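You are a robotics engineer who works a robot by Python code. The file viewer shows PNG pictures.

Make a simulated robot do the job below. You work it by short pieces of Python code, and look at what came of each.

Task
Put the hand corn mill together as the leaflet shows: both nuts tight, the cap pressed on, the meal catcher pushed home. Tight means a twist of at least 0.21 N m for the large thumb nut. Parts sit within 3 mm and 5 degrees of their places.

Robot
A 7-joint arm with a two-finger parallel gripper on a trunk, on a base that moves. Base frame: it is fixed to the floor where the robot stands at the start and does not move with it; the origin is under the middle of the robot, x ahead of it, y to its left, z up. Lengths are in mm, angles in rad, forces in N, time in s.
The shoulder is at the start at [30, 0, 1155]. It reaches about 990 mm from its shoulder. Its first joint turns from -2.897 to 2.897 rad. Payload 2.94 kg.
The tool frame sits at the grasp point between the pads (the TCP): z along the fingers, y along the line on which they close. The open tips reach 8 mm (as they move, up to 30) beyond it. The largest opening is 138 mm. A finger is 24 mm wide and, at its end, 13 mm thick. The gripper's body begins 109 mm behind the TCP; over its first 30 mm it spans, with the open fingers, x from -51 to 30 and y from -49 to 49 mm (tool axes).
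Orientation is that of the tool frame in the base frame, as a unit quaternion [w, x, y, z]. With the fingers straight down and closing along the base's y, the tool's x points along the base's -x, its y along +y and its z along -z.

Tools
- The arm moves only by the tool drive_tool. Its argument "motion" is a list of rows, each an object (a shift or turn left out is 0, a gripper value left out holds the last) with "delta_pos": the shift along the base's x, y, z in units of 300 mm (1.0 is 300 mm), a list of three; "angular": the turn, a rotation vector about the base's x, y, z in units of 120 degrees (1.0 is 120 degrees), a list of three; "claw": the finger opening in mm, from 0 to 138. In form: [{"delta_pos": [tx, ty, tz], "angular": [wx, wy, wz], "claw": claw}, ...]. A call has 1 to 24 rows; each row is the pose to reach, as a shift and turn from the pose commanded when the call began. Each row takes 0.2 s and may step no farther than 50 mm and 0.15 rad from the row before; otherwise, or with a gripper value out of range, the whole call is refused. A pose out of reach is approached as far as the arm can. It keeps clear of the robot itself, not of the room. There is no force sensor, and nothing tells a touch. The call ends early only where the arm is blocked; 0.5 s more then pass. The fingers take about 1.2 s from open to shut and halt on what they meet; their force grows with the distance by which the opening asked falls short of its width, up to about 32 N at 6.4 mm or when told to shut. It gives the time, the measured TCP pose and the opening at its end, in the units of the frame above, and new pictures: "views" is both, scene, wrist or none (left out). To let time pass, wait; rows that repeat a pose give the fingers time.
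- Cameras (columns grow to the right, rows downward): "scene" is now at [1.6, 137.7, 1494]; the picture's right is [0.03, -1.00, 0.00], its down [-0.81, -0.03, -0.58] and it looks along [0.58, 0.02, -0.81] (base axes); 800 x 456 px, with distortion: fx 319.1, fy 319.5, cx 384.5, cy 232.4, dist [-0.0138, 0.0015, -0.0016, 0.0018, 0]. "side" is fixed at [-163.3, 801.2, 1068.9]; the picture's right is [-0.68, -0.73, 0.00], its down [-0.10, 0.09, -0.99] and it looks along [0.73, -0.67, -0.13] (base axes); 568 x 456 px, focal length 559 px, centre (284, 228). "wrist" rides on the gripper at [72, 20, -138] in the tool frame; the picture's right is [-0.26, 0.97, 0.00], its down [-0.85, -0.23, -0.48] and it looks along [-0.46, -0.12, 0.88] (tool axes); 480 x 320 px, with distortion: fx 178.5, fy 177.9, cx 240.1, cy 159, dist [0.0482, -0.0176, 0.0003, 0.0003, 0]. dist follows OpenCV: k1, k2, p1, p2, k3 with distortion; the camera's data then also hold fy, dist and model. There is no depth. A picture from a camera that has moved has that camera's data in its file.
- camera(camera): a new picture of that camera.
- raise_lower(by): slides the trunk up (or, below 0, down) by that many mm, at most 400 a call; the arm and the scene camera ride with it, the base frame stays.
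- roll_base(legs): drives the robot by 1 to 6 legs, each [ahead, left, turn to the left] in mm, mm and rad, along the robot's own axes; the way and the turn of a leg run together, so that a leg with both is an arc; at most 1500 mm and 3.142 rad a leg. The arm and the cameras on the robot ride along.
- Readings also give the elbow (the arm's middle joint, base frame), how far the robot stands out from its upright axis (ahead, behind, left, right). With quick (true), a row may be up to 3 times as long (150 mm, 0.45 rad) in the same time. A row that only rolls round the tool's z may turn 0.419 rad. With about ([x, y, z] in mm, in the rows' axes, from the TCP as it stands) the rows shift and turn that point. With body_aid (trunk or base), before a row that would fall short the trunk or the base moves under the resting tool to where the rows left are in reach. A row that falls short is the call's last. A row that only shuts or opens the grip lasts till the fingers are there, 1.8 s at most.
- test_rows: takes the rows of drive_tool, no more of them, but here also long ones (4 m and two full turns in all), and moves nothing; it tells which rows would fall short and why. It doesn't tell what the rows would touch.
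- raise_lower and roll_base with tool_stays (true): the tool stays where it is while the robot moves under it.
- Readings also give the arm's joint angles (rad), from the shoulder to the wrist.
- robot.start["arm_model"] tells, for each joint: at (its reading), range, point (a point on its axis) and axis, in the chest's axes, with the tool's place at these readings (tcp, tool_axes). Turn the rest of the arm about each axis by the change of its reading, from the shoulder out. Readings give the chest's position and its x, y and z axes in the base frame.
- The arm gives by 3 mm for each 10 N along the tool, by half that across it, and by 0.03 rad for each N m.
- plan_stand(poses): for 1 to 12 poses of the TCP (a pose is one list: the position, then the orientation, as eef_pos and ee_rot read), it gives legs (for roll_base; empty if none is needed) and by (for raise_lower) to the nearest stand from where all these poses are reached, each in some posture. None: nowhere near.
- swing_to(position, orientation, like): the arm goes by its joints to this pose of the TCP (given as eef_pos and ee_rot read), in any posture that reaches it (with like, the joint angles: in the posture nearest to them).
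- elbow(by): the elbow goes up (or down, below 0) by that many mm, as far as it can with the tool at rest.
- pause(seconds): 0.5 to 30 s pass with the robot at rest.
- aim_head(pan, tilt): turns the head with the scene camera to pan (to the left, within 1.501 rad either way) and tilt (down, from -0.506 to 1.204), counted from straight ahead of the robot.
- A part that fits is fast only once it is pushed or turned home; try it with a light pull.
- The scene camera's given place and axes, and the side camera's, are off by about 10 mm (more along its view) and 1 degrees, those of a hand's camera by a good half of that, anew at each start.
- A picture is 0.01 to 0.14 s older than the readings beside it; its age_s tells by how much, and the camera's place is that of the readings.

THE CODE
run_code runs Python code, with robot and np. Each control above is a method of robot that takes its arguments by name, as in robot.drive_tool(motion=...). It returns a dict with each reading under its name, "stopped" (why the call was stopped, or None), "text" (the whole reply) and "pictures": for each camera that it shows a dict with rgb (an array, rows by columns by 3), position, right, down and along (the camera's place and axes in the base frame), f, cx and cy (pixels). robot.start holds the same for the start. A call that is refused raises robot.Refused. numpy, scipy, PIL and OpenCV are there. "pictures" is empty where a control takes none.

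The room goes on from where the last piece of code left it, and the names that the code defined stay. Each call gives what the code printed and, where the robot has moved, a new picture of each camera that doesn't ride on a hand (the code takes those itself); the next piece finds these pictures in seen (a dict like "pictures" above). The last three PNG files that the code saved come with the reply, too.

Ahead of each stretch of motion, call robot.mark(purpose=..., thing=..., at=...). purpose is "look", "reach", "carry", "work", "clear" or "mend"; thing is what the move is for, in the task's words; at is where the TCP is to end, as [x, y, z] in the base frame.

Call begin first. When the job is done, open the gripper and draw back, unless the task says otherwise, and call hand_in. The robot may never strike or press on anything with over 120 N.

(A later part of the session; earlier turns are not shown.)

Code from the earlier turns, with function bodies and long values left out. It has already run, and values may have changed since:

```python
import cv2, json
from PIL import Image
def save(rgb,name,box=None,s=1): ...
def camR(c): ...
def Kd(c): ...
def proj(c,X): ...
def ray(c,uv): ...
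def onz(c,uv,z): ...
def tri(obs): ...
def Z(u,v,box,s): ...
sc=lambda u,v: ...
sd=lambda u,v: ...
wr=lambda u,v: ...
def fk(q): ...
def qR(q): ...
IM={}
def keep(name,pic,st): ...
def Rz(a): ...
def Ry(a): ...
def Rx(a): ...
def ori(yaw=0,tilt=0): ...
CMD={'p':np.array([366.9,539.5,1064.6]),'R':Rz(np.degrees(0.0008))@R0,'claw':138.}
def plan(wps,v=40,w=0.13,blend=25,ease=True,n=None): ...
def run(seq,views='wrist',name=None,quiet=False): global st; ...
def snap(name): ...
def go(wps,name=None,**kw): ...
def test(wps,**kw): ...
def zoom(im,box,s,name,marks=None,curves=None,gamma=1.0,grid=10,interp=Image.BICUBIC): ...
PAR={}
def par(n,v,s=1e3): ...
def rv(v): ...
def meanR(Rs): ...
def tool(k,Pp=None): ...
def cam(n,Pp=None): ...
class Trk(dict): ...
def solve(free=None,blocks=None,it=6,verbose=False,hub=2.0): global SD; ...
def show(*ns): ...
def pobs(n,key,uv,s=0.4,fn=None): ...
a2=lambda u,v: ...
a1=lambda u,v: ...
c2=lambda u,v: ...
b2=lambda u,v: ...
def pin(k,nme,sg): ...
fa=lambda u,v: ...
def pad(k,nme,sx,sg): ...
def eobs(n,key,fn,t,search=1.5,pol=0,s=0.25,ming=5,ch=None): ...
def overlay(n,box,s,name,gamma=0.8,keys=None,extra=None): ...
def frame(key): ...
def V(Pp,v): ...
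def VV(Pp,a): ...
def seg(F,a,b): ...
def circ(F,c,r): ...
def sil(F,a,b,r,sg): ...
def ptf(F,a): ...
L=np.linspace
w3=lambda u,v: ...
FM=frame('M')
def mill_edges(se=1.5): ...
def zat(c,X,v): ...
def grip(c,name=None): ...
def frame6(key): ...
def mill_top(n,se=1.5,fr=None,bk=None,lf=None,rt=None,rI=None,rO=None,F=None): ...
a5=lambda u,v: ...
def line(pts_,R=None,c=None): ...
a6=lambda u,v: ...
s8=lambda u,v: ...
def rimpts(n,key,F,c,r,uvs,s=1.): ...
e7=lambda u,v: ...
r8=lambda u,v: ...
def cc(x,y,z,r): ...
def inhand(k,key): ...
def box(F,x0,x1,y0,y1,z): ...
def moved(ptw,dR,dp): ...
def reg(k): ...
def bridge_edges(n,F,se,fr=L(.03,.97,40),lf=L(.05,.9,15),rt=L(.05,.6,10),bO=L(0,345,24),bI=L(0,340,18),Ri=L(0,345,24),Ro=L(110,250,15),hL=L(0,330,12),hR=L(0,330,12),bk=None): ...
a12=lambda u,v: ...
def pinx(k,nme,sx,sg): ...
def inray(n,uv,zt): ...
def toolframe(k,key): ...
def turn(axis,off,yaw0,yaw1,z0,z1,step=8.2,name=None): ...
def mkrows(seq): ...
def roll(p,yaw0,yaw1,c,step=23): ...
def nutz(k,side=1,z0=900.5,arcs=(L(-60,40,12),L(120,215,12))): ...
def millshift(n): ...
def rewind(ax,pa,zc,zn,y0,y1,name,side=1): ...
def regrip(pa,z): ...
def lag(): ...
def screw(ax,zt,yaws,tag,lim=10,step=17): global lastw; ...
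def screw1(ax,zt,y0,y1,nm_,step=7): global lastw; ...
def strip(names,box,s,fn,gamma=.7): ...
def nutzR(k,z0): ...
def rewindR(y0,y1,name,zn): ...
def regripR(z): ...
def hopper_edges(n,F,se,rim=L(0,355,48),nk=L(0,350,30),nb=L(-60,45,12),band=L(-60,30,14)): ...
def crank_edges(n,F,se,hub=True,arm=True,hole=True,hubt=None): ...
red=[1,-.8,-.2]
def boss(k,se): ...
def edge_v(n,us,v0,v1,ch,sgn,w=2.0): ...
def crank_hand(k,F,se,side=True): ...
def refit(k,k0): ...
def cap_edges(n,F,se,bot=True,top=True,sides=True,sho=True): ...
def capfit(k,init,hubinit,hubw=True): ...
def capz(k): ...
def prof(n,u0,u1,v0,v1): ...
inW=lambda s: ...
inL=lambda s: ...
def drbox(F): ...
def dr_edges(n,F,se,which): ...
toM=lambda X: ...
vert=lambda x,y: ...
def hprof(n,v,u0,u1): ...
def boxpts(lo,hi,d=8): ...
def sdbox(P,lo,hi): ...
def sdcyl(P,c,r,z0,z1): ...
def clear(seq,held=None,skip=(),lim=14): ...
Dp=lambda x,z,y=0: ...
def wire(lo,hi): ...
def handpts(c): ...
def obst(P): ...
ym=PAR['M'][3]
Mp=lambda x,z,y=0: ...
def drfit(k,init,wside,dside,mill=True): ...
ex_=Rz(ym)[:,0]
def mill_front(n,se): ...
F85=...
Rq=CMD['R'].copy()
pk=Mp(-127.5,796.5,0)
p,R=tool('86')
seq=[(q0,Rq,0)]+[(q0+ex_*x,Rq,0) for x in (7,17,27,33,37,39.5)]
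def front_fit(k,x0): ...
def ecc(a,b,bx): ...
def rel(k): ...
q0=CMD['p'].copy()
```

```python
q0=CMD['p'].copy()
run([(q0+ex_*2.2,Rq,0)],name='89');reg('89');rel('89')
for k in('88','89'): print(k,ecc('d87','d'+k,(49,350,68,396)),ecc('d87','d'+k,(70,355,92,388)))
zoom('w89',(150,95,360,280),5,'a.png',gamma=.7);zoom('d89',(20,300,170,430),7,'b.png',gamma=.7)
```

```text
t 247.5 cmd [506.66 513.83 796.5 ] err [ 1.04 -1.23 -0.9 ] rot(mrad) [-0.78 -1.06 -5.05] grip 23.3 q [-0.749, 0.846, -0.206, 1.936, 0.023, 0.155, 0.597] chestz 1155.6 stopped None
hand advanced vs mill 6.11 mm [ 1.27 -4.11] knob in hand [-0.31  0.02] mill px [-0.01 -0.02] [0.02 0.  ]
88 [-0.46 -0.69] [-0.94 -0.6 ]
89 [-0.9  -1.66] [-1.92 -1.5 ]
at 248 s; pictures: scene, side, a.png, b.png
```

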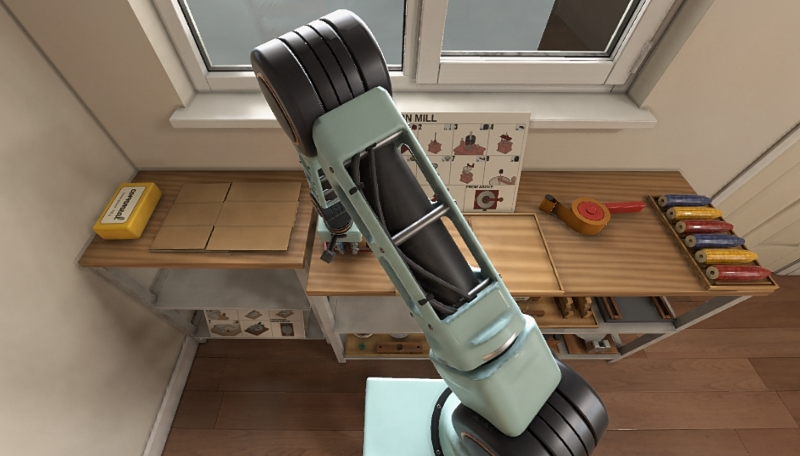

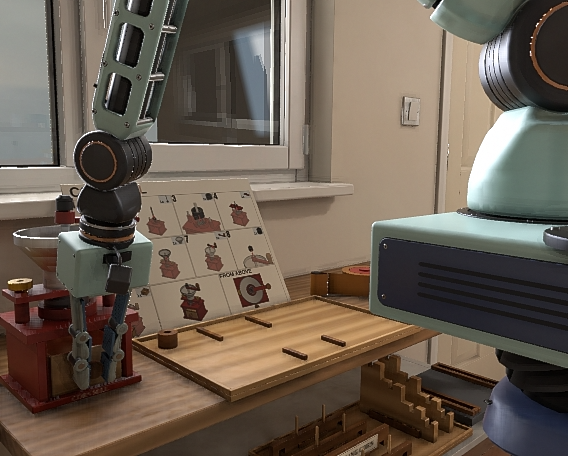

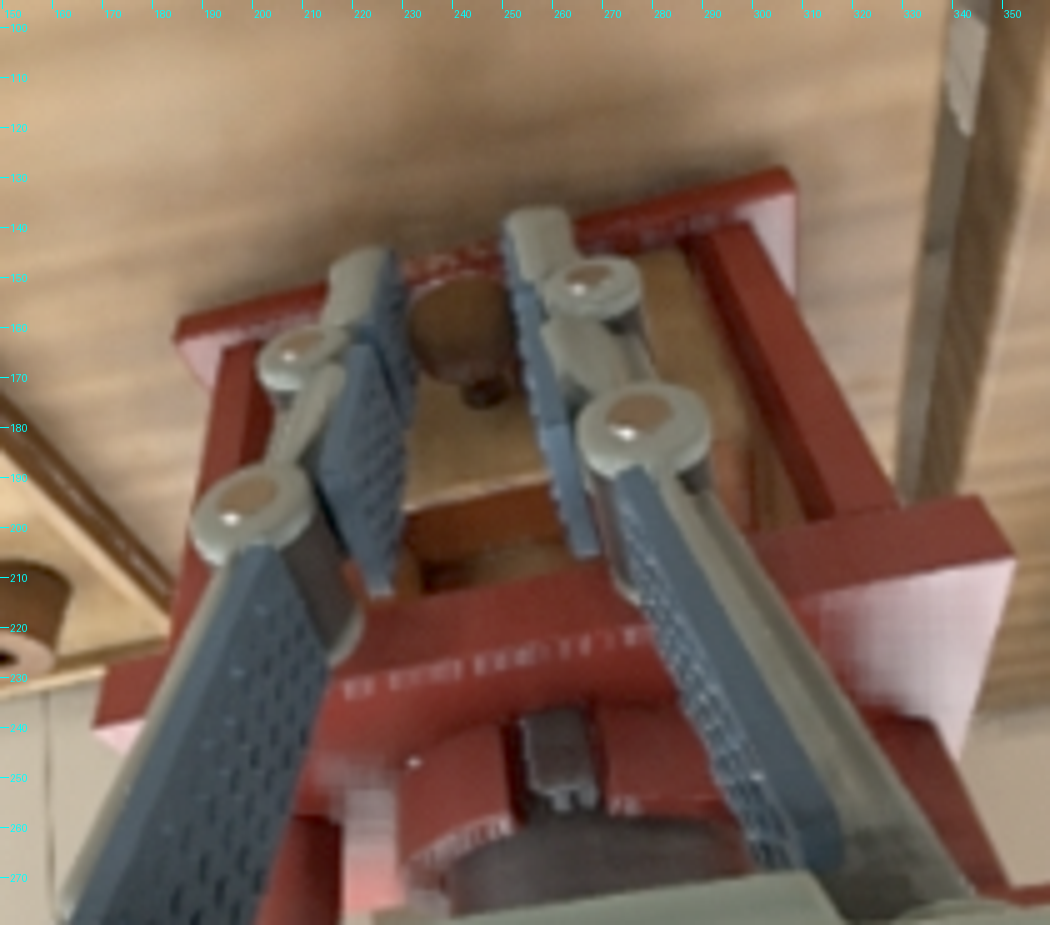

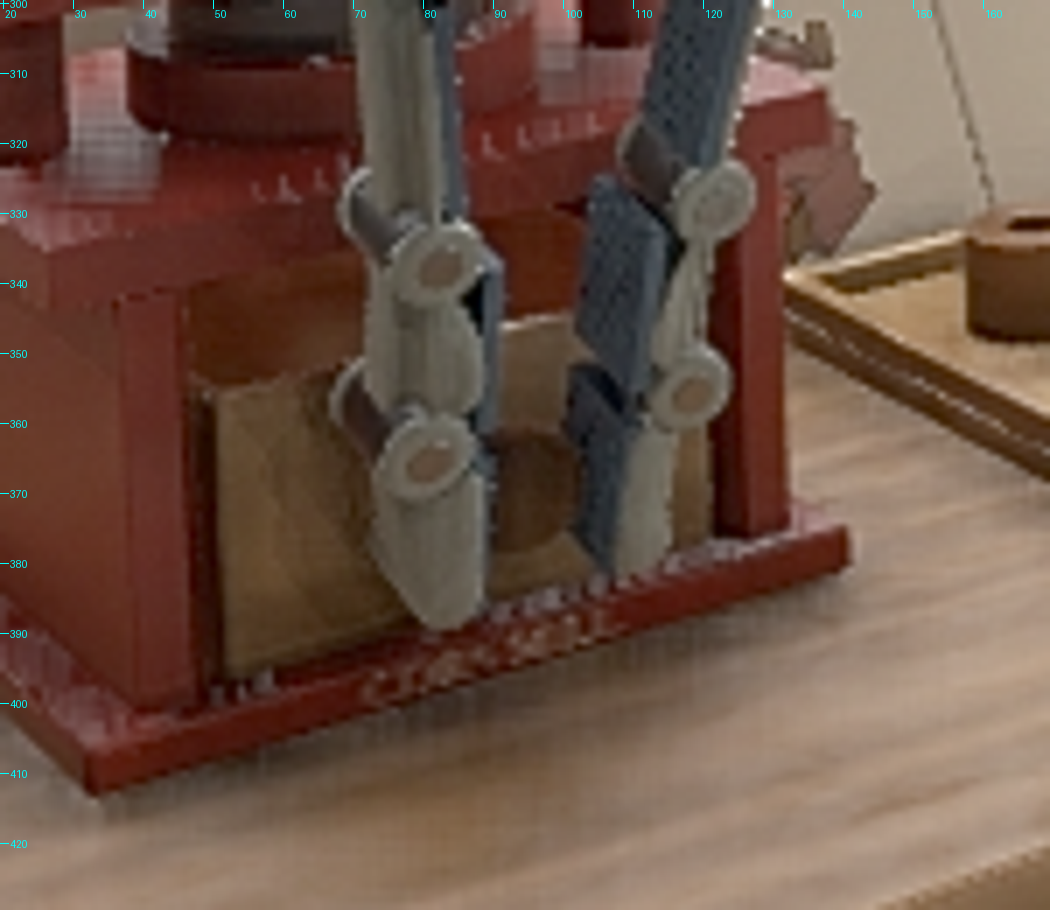

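```python
for k,bx,f in(('81',(215,170,285,260),'a.png'),('80',(55,35,125,125),'b.png')):
    p,R=tool(k)
    overlay('d'+k,bx,11,f,keys='zz',gamma=.6,extra=[p+w@R.T for w in wire((-51,-10,-139),(-30,10,-109))])
for k in ('87','88','89'): print(k,toM(tool(k)[0]),toM(IM['w'+k]['cp']))
p,R=tool('89')
for x in (-30,-40,-51):
    print(x,[round(float(obst(p[None]+np.array([[x,0,z]])@R.T)['hopper'][0]),1) for z in (-109,-120,-130,-139,-150,-160,-175)])
```

```text
87 [-86.86  -0.67 -45.39] [-88.    -0.   -44.22]
88 [-85.31  -0.51 -44.38] [-84.8    0.   -44.22]
89 [-81.67  -1.25 -44.96] [-82.6    0.   -44.22]
-30 [34.0, 29.5, 26.2, 26.2, 28.9, 31.6, 39.1]
-40 [25.5, 20.6, 16.4, 16.4, 19.3, 22.3, 32.1]
-51 [15.1, 10.3, 6.5, 5.8, 8.7, 13.5, 26.7]
at 248 s; pictures: a.png, b.png
```

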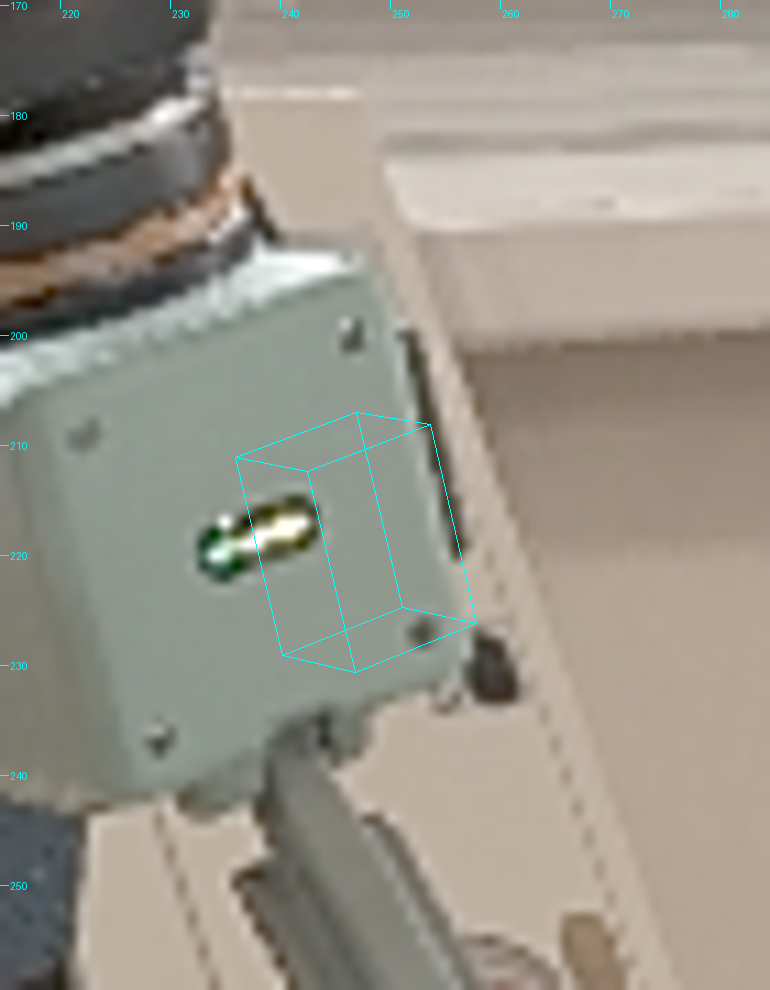

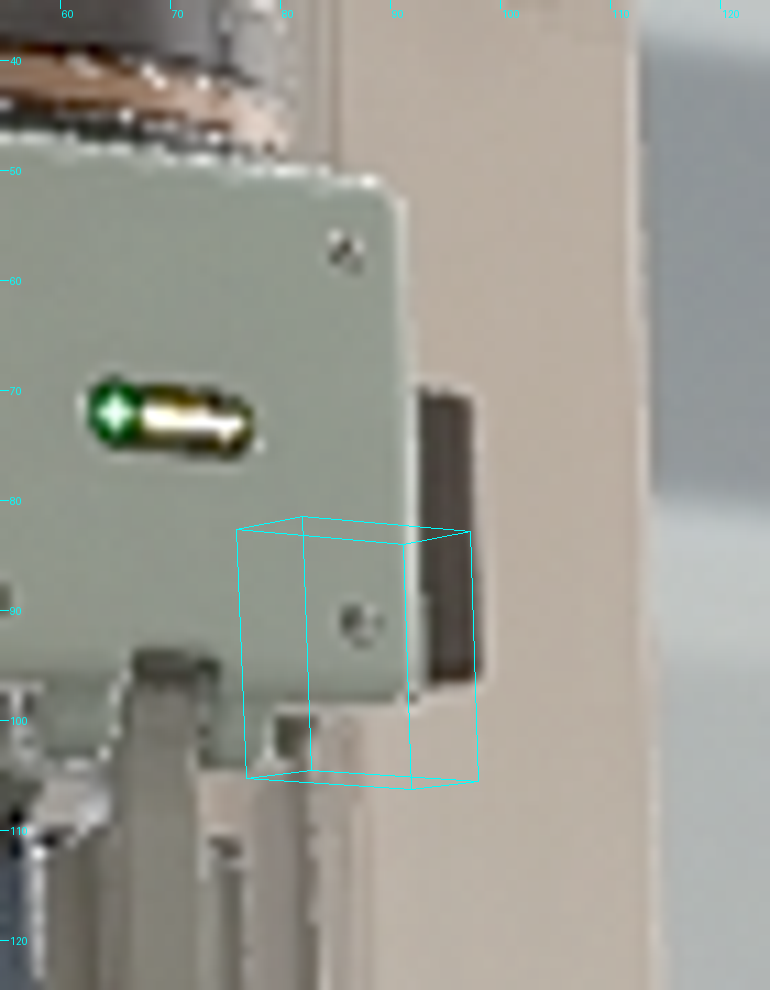

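```python
q0=CMD['p'].copy()
run([(q0+ex_*2.5,Rq,0)],name='90');reg('90');rel('90')
for k in('89','90'): print(k,ecc('d87','d'+k,(49,350,68,396)),ecc('d87','d'+k,(70,355,92,388)),'hopper',ecc('d87','d'+k,(10,222,50,270)))
zoom('w90',(150,95,360,280),5,'a.png',gamma=.7);zoom('d90',(20,300,170,430),7,'b.png',gamma=.7)
```

```text
t 247.9 cmd [509.16 513.88 796.5 ] err [-0.46 -0.78 -1.7 ] rot(mrad) [-0.78 -1.06 -5.05] grip 23.3 q [-0.747, 0.848, -0.204, 1.932, 0.023, 0.157, 0.595] chestz 1155.6 stopped None
hand advanced vs mill 6.35 mm [ 1.43 -4.25] knob in hand [-0.28  0.02] mill px [-0.01 -0.01] [0.02 0.01]
89 [-0.9  -1.66] [-1.92 -1.5 ] hopper [0.01 0.01]
90 [-1.11 -1.77] [-2.27 -1.43] hopper [-0.01  0.  ]
at 248 s; pictures: scene, side, a.png, b.png
```

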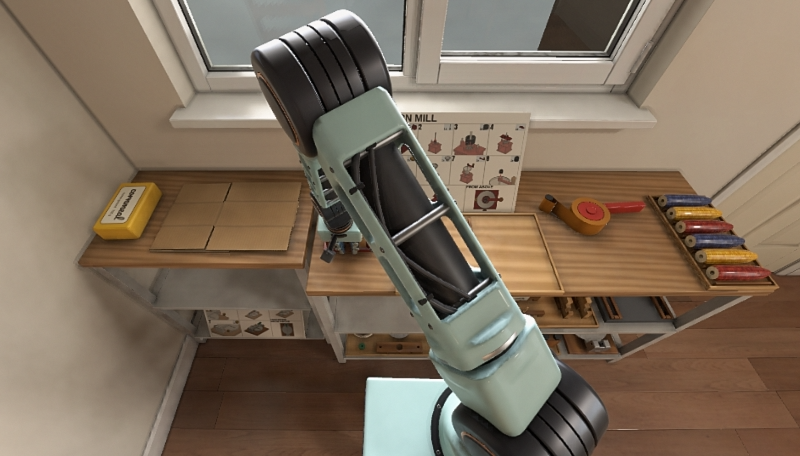

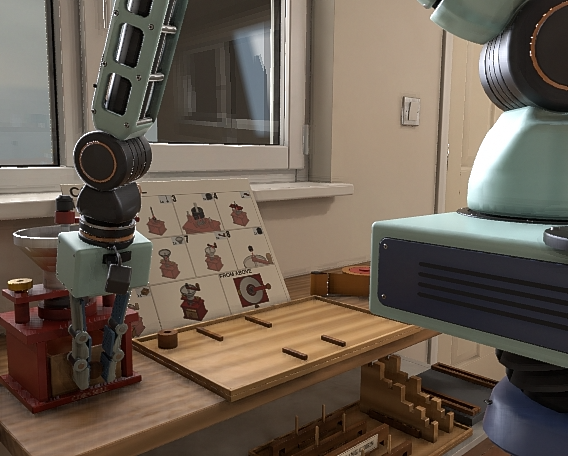

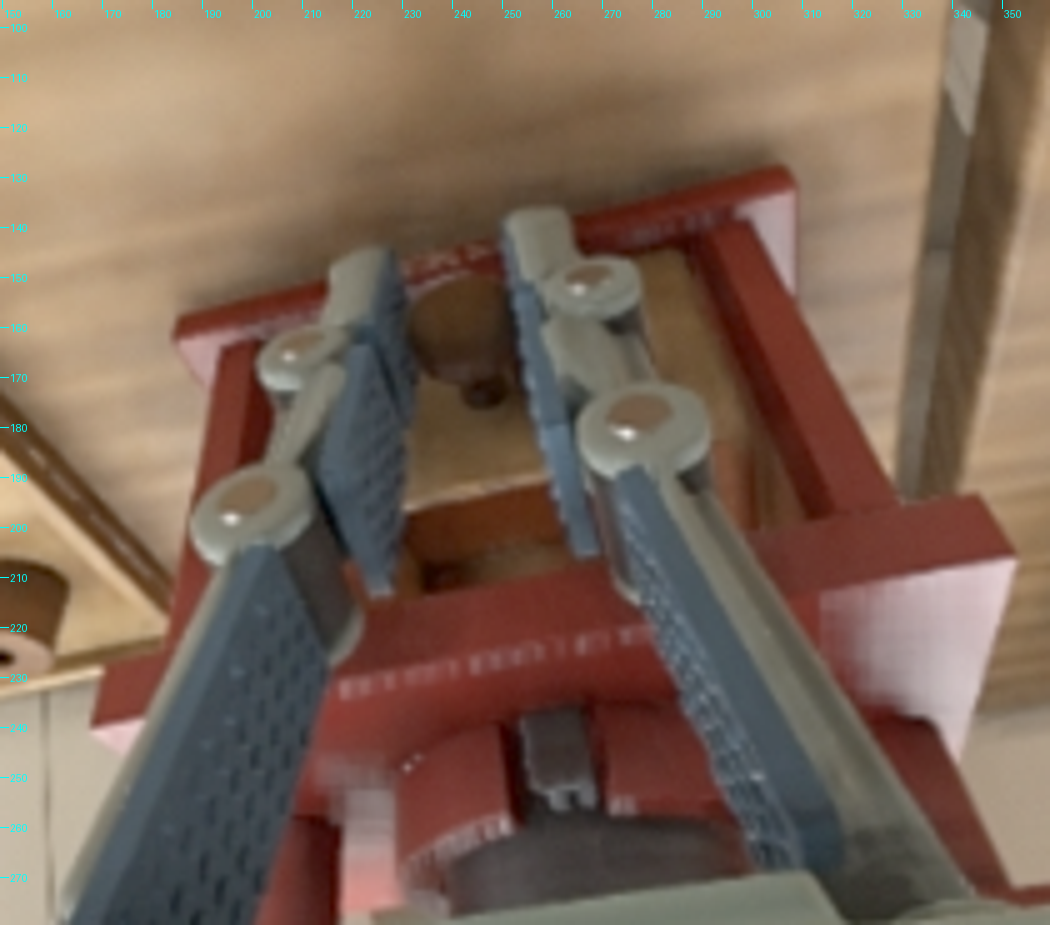

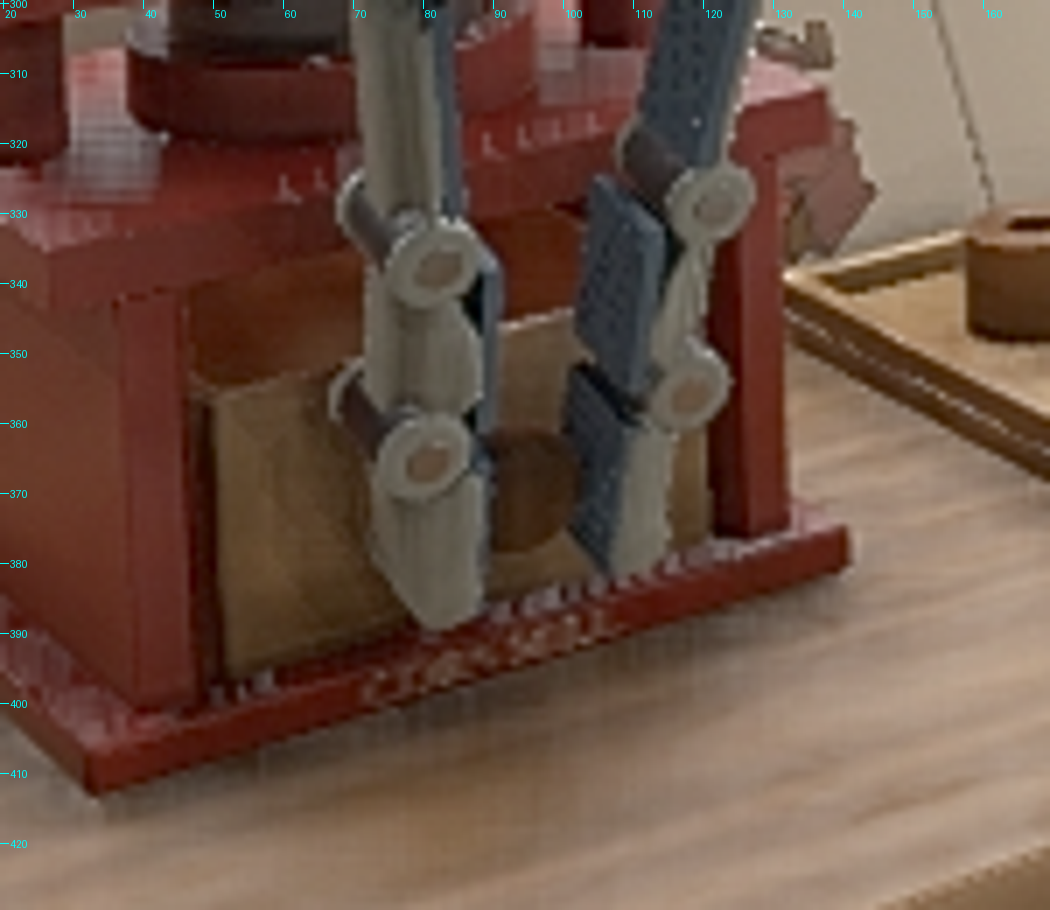

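```python
q0=CMD['p'].copy()
run([(q0+ex_*1.5,Rq,0)],name='91');reg('91');rel('91')
print(ecc('d87','d91',(49,350,68,396)),'hopper',ecc('d87','d91',(10,222,50,270)))
```

```text
t 248.3 cmd [510.66 513.91 796.5 ] err [-1.76 -0.41 -1.5 ] rot(mrad) [ 1.18  3.18 -4.79] grip 23.3 q [-0.744, 0.848, -0.202, 1.929, 0.024, 0.166, 0.595] chestz 1155.6 stopped None
hand advanced vs mill 6.77 mm [ 1.24 -4.6 ] knob in hand [-0.29 -0.02] mill px [-0.01 -0.02] [ 0.01 -0.01]
[-1.28 -1.8 ] hopper [0.01 0.  ]
at 248 s; pictures: scene, side
```

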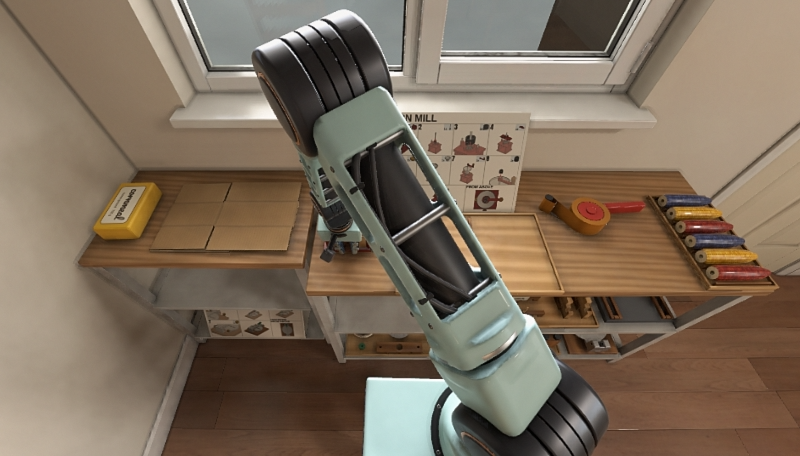

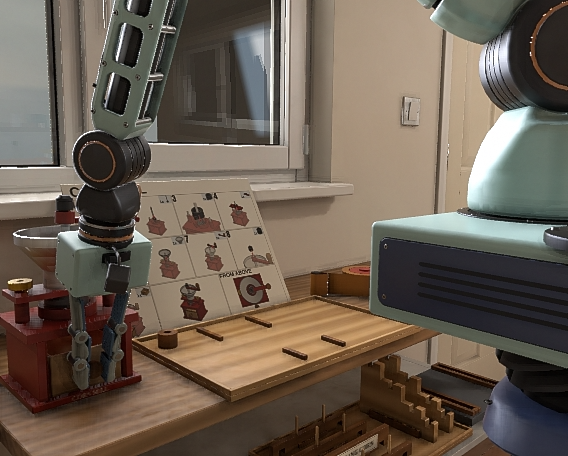

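```python
q0=CMD['p']-ex_*2.6
pe=np.array([415,420,950.])
robot.mark(purpose='clear',thing='meal catcher',at=[float(x) for x in pe])
run([(q0,Rq,0),(q0,Rq,48)],views='none')
wps=[(q0-ex_*45+[0,0,14],None,60),((435,490,880),None,90),(pe,ori(0,15),100)]
seq=plan(wps,blend=15,v=35);clear(seq,lim=25)
run(seq,name='92');reg('92');print(millshift('d92'))
zoom('w92',(0,0,480,320),2,'a.png',grid=40,gamma=.8)
zoom('d92',(0,170,180,425),4,'b.png',gamma=.7,grid=20)
zoom('s92',(290,140,440,290),6,'c.png',gamma=.8,grid=20)
```

```text
t 249.2 cmd [508.06 513.86 796.5 ] err [ 1.04 -0.36  0.8 ] rot(mrad) [-0.49 -5.02 -7.03] grip 48.2 q [-0.754, 0.845, -0.211, 1.936, 0.024, 0.155, 0.6] chestz 1155.6 stopped None
{('body', 'hopper'): (np.float64(20.7), 0), ('fing', 'wall'): (np.float64(22.8), 0)}
t 251.6 cmd [415. 420. 950.] err [-3.2 -1.1  0.2] rot(mrad) [ 0.52 -1.06 -3.97] grip 102.4 q [-0.874, 0.243, -0.412, 2.389, -0.08, 0.295, 0.56] chestz 1155.6 stopped None
[-0.13 -0.11  0.19  0.01]
at 252 s; pictures: scene, side, a.png, b.png, c.png
```

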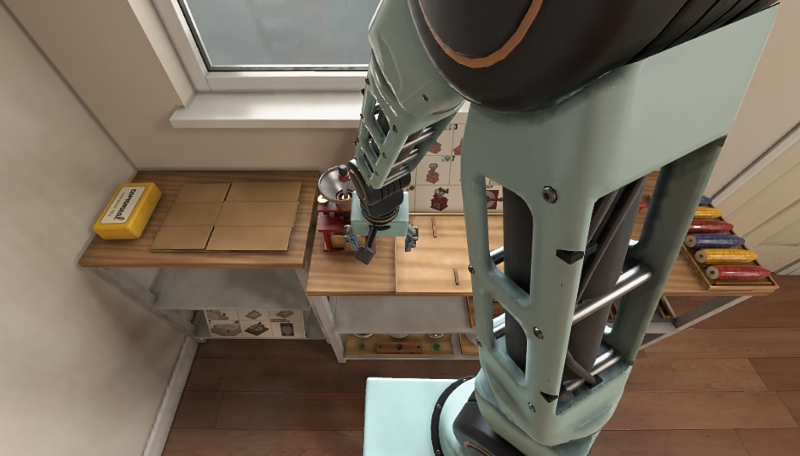

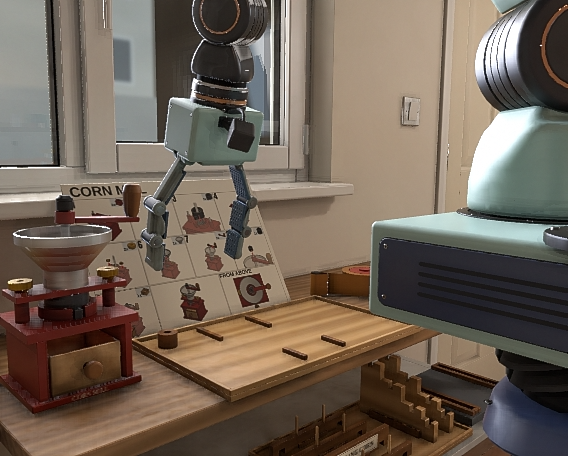

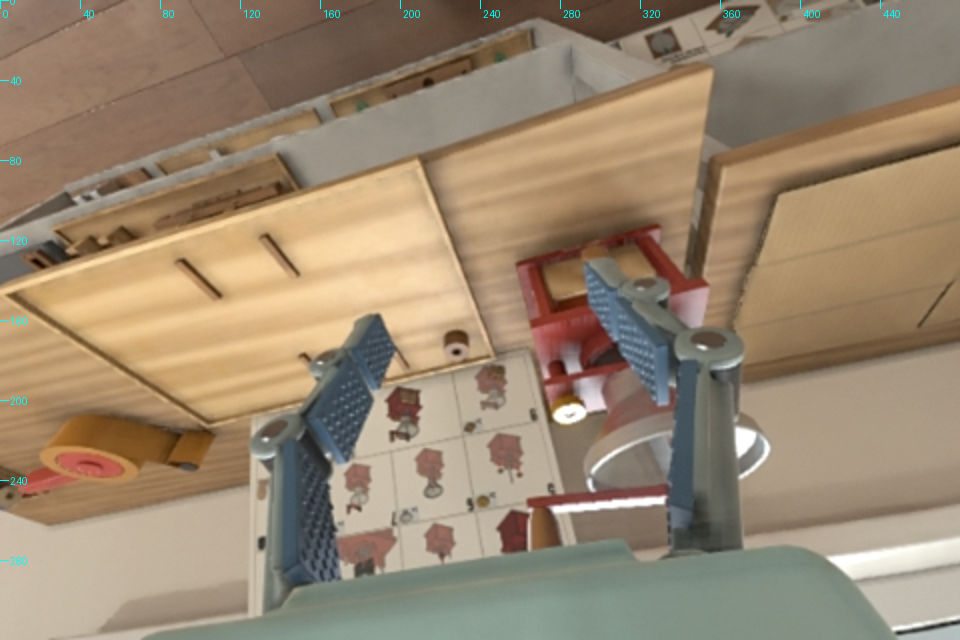

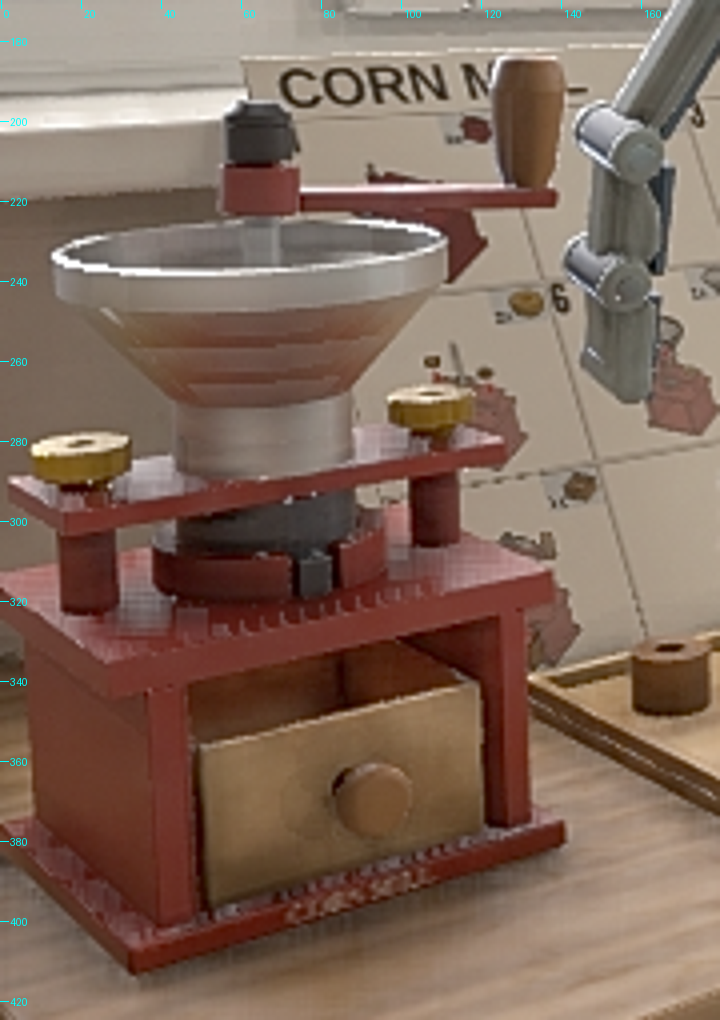

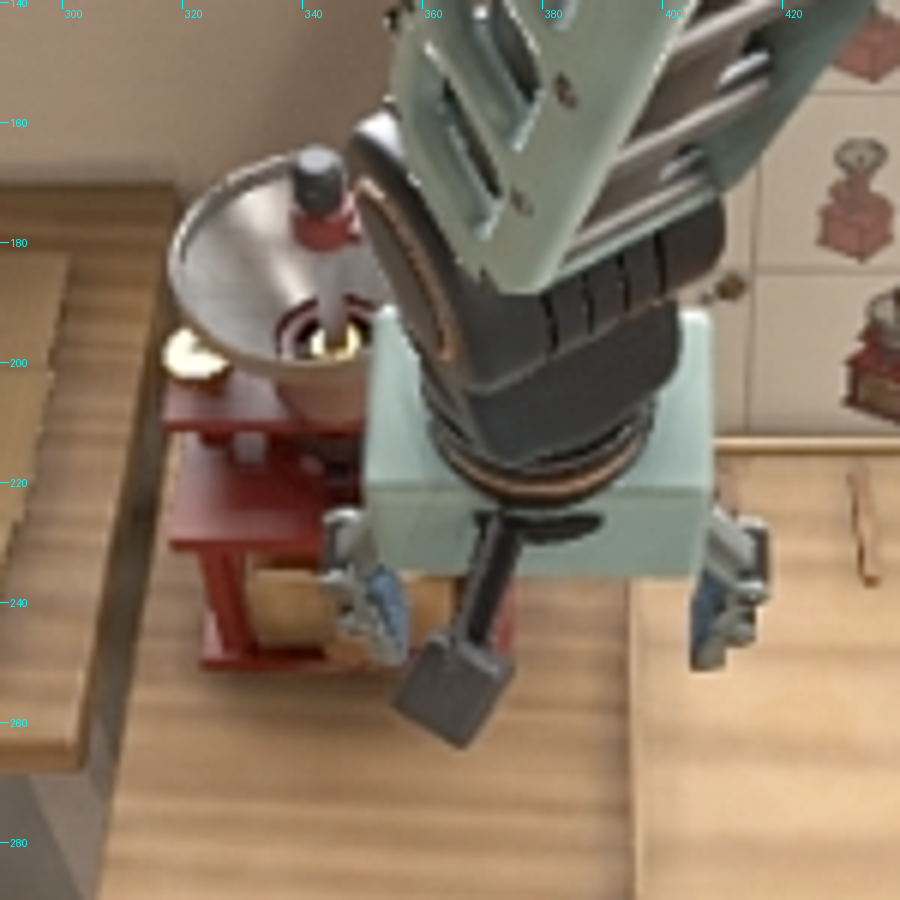

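```python
par('D92',list(Mp(0,803.3))+[ym,0,0],[3,1,.4,1,.1,.1]);F92=frame6('D92')
for se in (2,1.2):
    dr_edges('d92',F92,se,['Fo','Fb','FL','FR'])
    solve(it=4,free=['D92'])
print('catcher centre in mill frame',toM(PAR['D92'][:3]),'yaw off',PAR['D92'][3]-ym,'front',toM(F92(PAR,np.array([[-PAR['dL'][0],0,0.]]))))
print('shift vs pushed state (px)',ecc('d91','d92',(48,350,62,398)))
par('CH92',[589,514,982.4,-89.5,2.9,0],[1,1,1,3,2,1]);H=frame6('CH92')
par('CQ92',[589.2,513.7,983.8,0,0.5,0],[1,1,2,.01,1,.5]);Fq=frame6('CQ92')
par('HH92',[589.6,515.3,955.4,0,0,0],[1,1,2,.01,2,2]);Fh=frame6('HH92')
for se in (1.6,1.1):
    d='d92'
    eobs(d,'ksl',sil(H,(0,0,-3),(0,0,-13),'kR',1),L(0,1,5),search=se,ch=red);eobs(d,'ksr',sil(H,(0,0,-1),(0,0,-6),'kR',-1),L(0,1,4),search=se,ch=red)
    eobs(d,'kb',circ(H,(0,0,'kH'),'kR'),L(190,300,8),search=se)
    eobs(d,'knearT',seg(H,(20,'-kW2','kZt'),(100,'-kW2','kZt')),L(0,1,14),search=se,ch=[1,1,1.])
    eobs('w92','knearT',seg(H,(25,'-kW2','kZt'),(85,'-kW2','kZt')),L(0,1,14),search=se+1,ch=[1,1,1.])
    eobs(d,'cpt',circ(Fq,(0,0,'cpH'),'cpT'),L(-60,30,6),search=se);eobs(d,'cpl',sil(Fq,(0,0,3),(0,0,12),'cpR',1),L(0,1,4),search=se);eobs(d,'cpr',sil(Fq,(0,0,1),(0,0,14),'cpR',-1),L(0,1,4),search=se)
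    eobs(d,'hbd',circ(Fh,(0,0,'hBand'),'hO'),L(100,220,16),search=se,s=.4);eobs(d,'hrim',circ(Fh,(0,0,0),'hO'),L(-75,40,16),search=se,s=.4)
    solve(it=4,free=['CH92','CQ92','HH92'])
show('CH92','CQ92','HH92')
for nm,bx in(('left nut',(5,272,36,296)),('right nut',(94,262,120,282)),('hopper',(10,225,112,290)),('crank+cap',(50,180,144,226))):
    print(nm,'vs d81',ecc('d81','d92',bx))
overlay('d92',(5,178,150,300),7,'a.png',gamma=.7)
overlay('d92',(25,325,145,415),8,'b.png',gamma=.7)
# whole-room comparison for things out of place
a=np.asarray(IM['d92']['rgb']).astype(float);b=np.asarray(IM['d57']['rgb']).astype(float)
Image.fromarray(np.hstack([b,a]).astype(np.uint8)).save('c.png')
```

```text
catcher centre in mill frame [  1.09  -1.11 -36.91] yaw off 1.045952080073587 front [[-52.2   -2.09 -36.85]]
shift vs pushed state (px) [ 0.27 -0.56]
CH92 [589.73 514.26 982.64 -87.85   3.5    0.14] +- [0.85 0.9  0.23 1.14 0.26 0.94]
CQ92 [588.88 513.1  982.72  -0.     1.33  -0.05] +- [0.94 0.39 0.19 0.01 0.87 0.5 ]
HH92 [589.56 515.37 955.06  -0.    -0.45  -0.84] +- [0.97 0.8  0.23 0.01 0.3  0.22]
left nut vs d81 [ 0.05 -0.02]
right nut vs d81 [-0.07  0.02]
hopper vs d81 [-0.04  0.02]
crank+cap vs d81 [-0.1 -0. ]
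at 252 s; pictures: a.png, b.png, c.png
```

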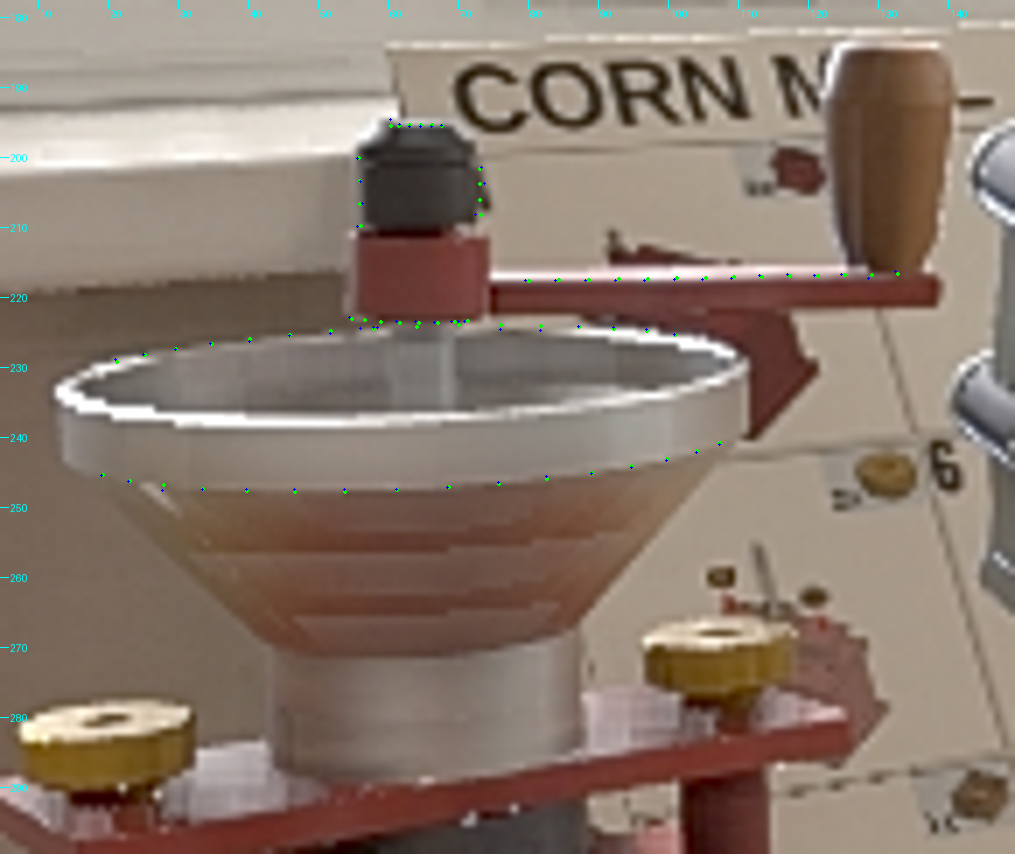

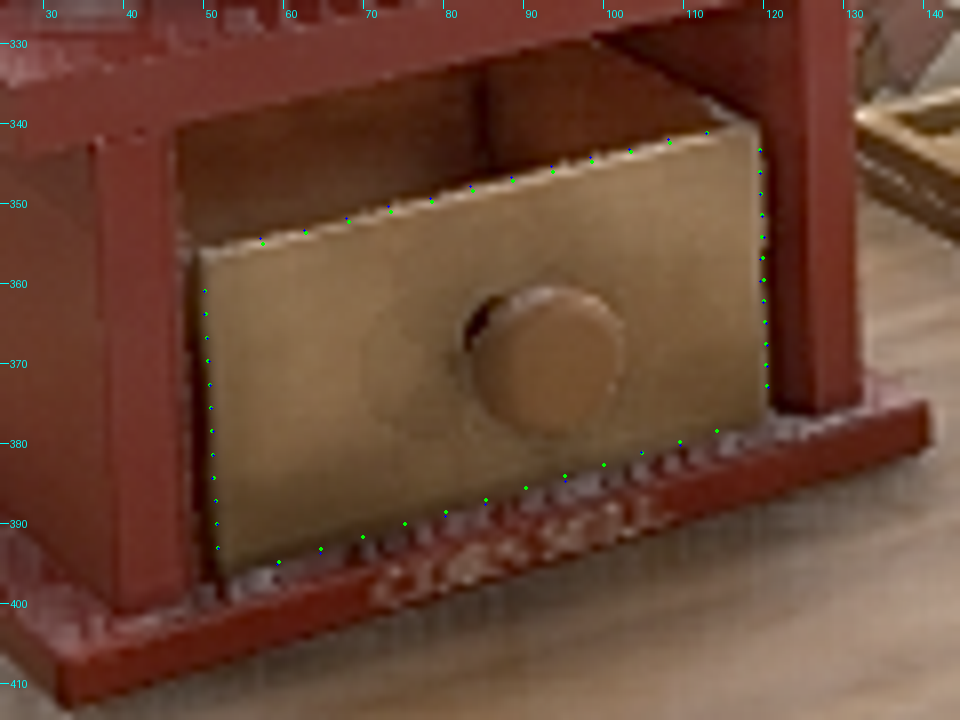

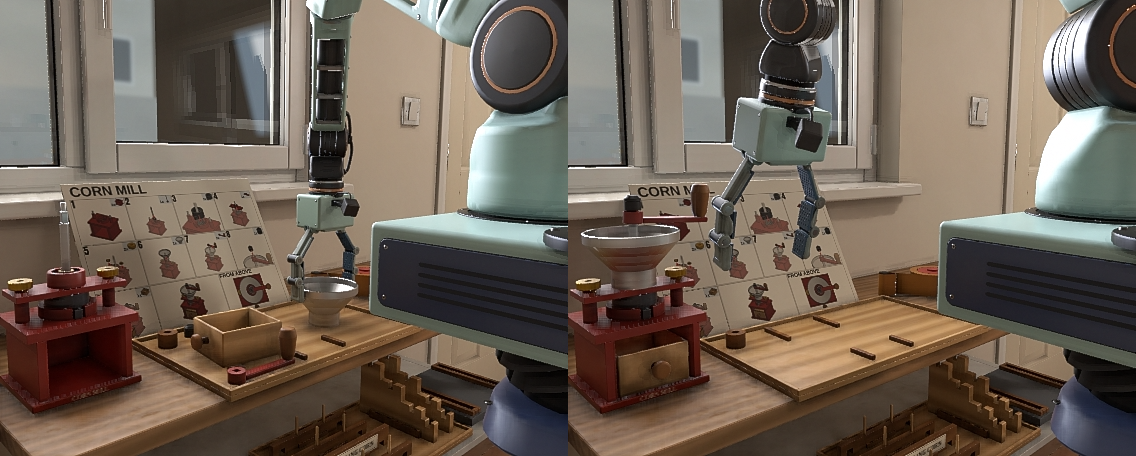

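Request:
hand_in()

```text
Handed in.
```

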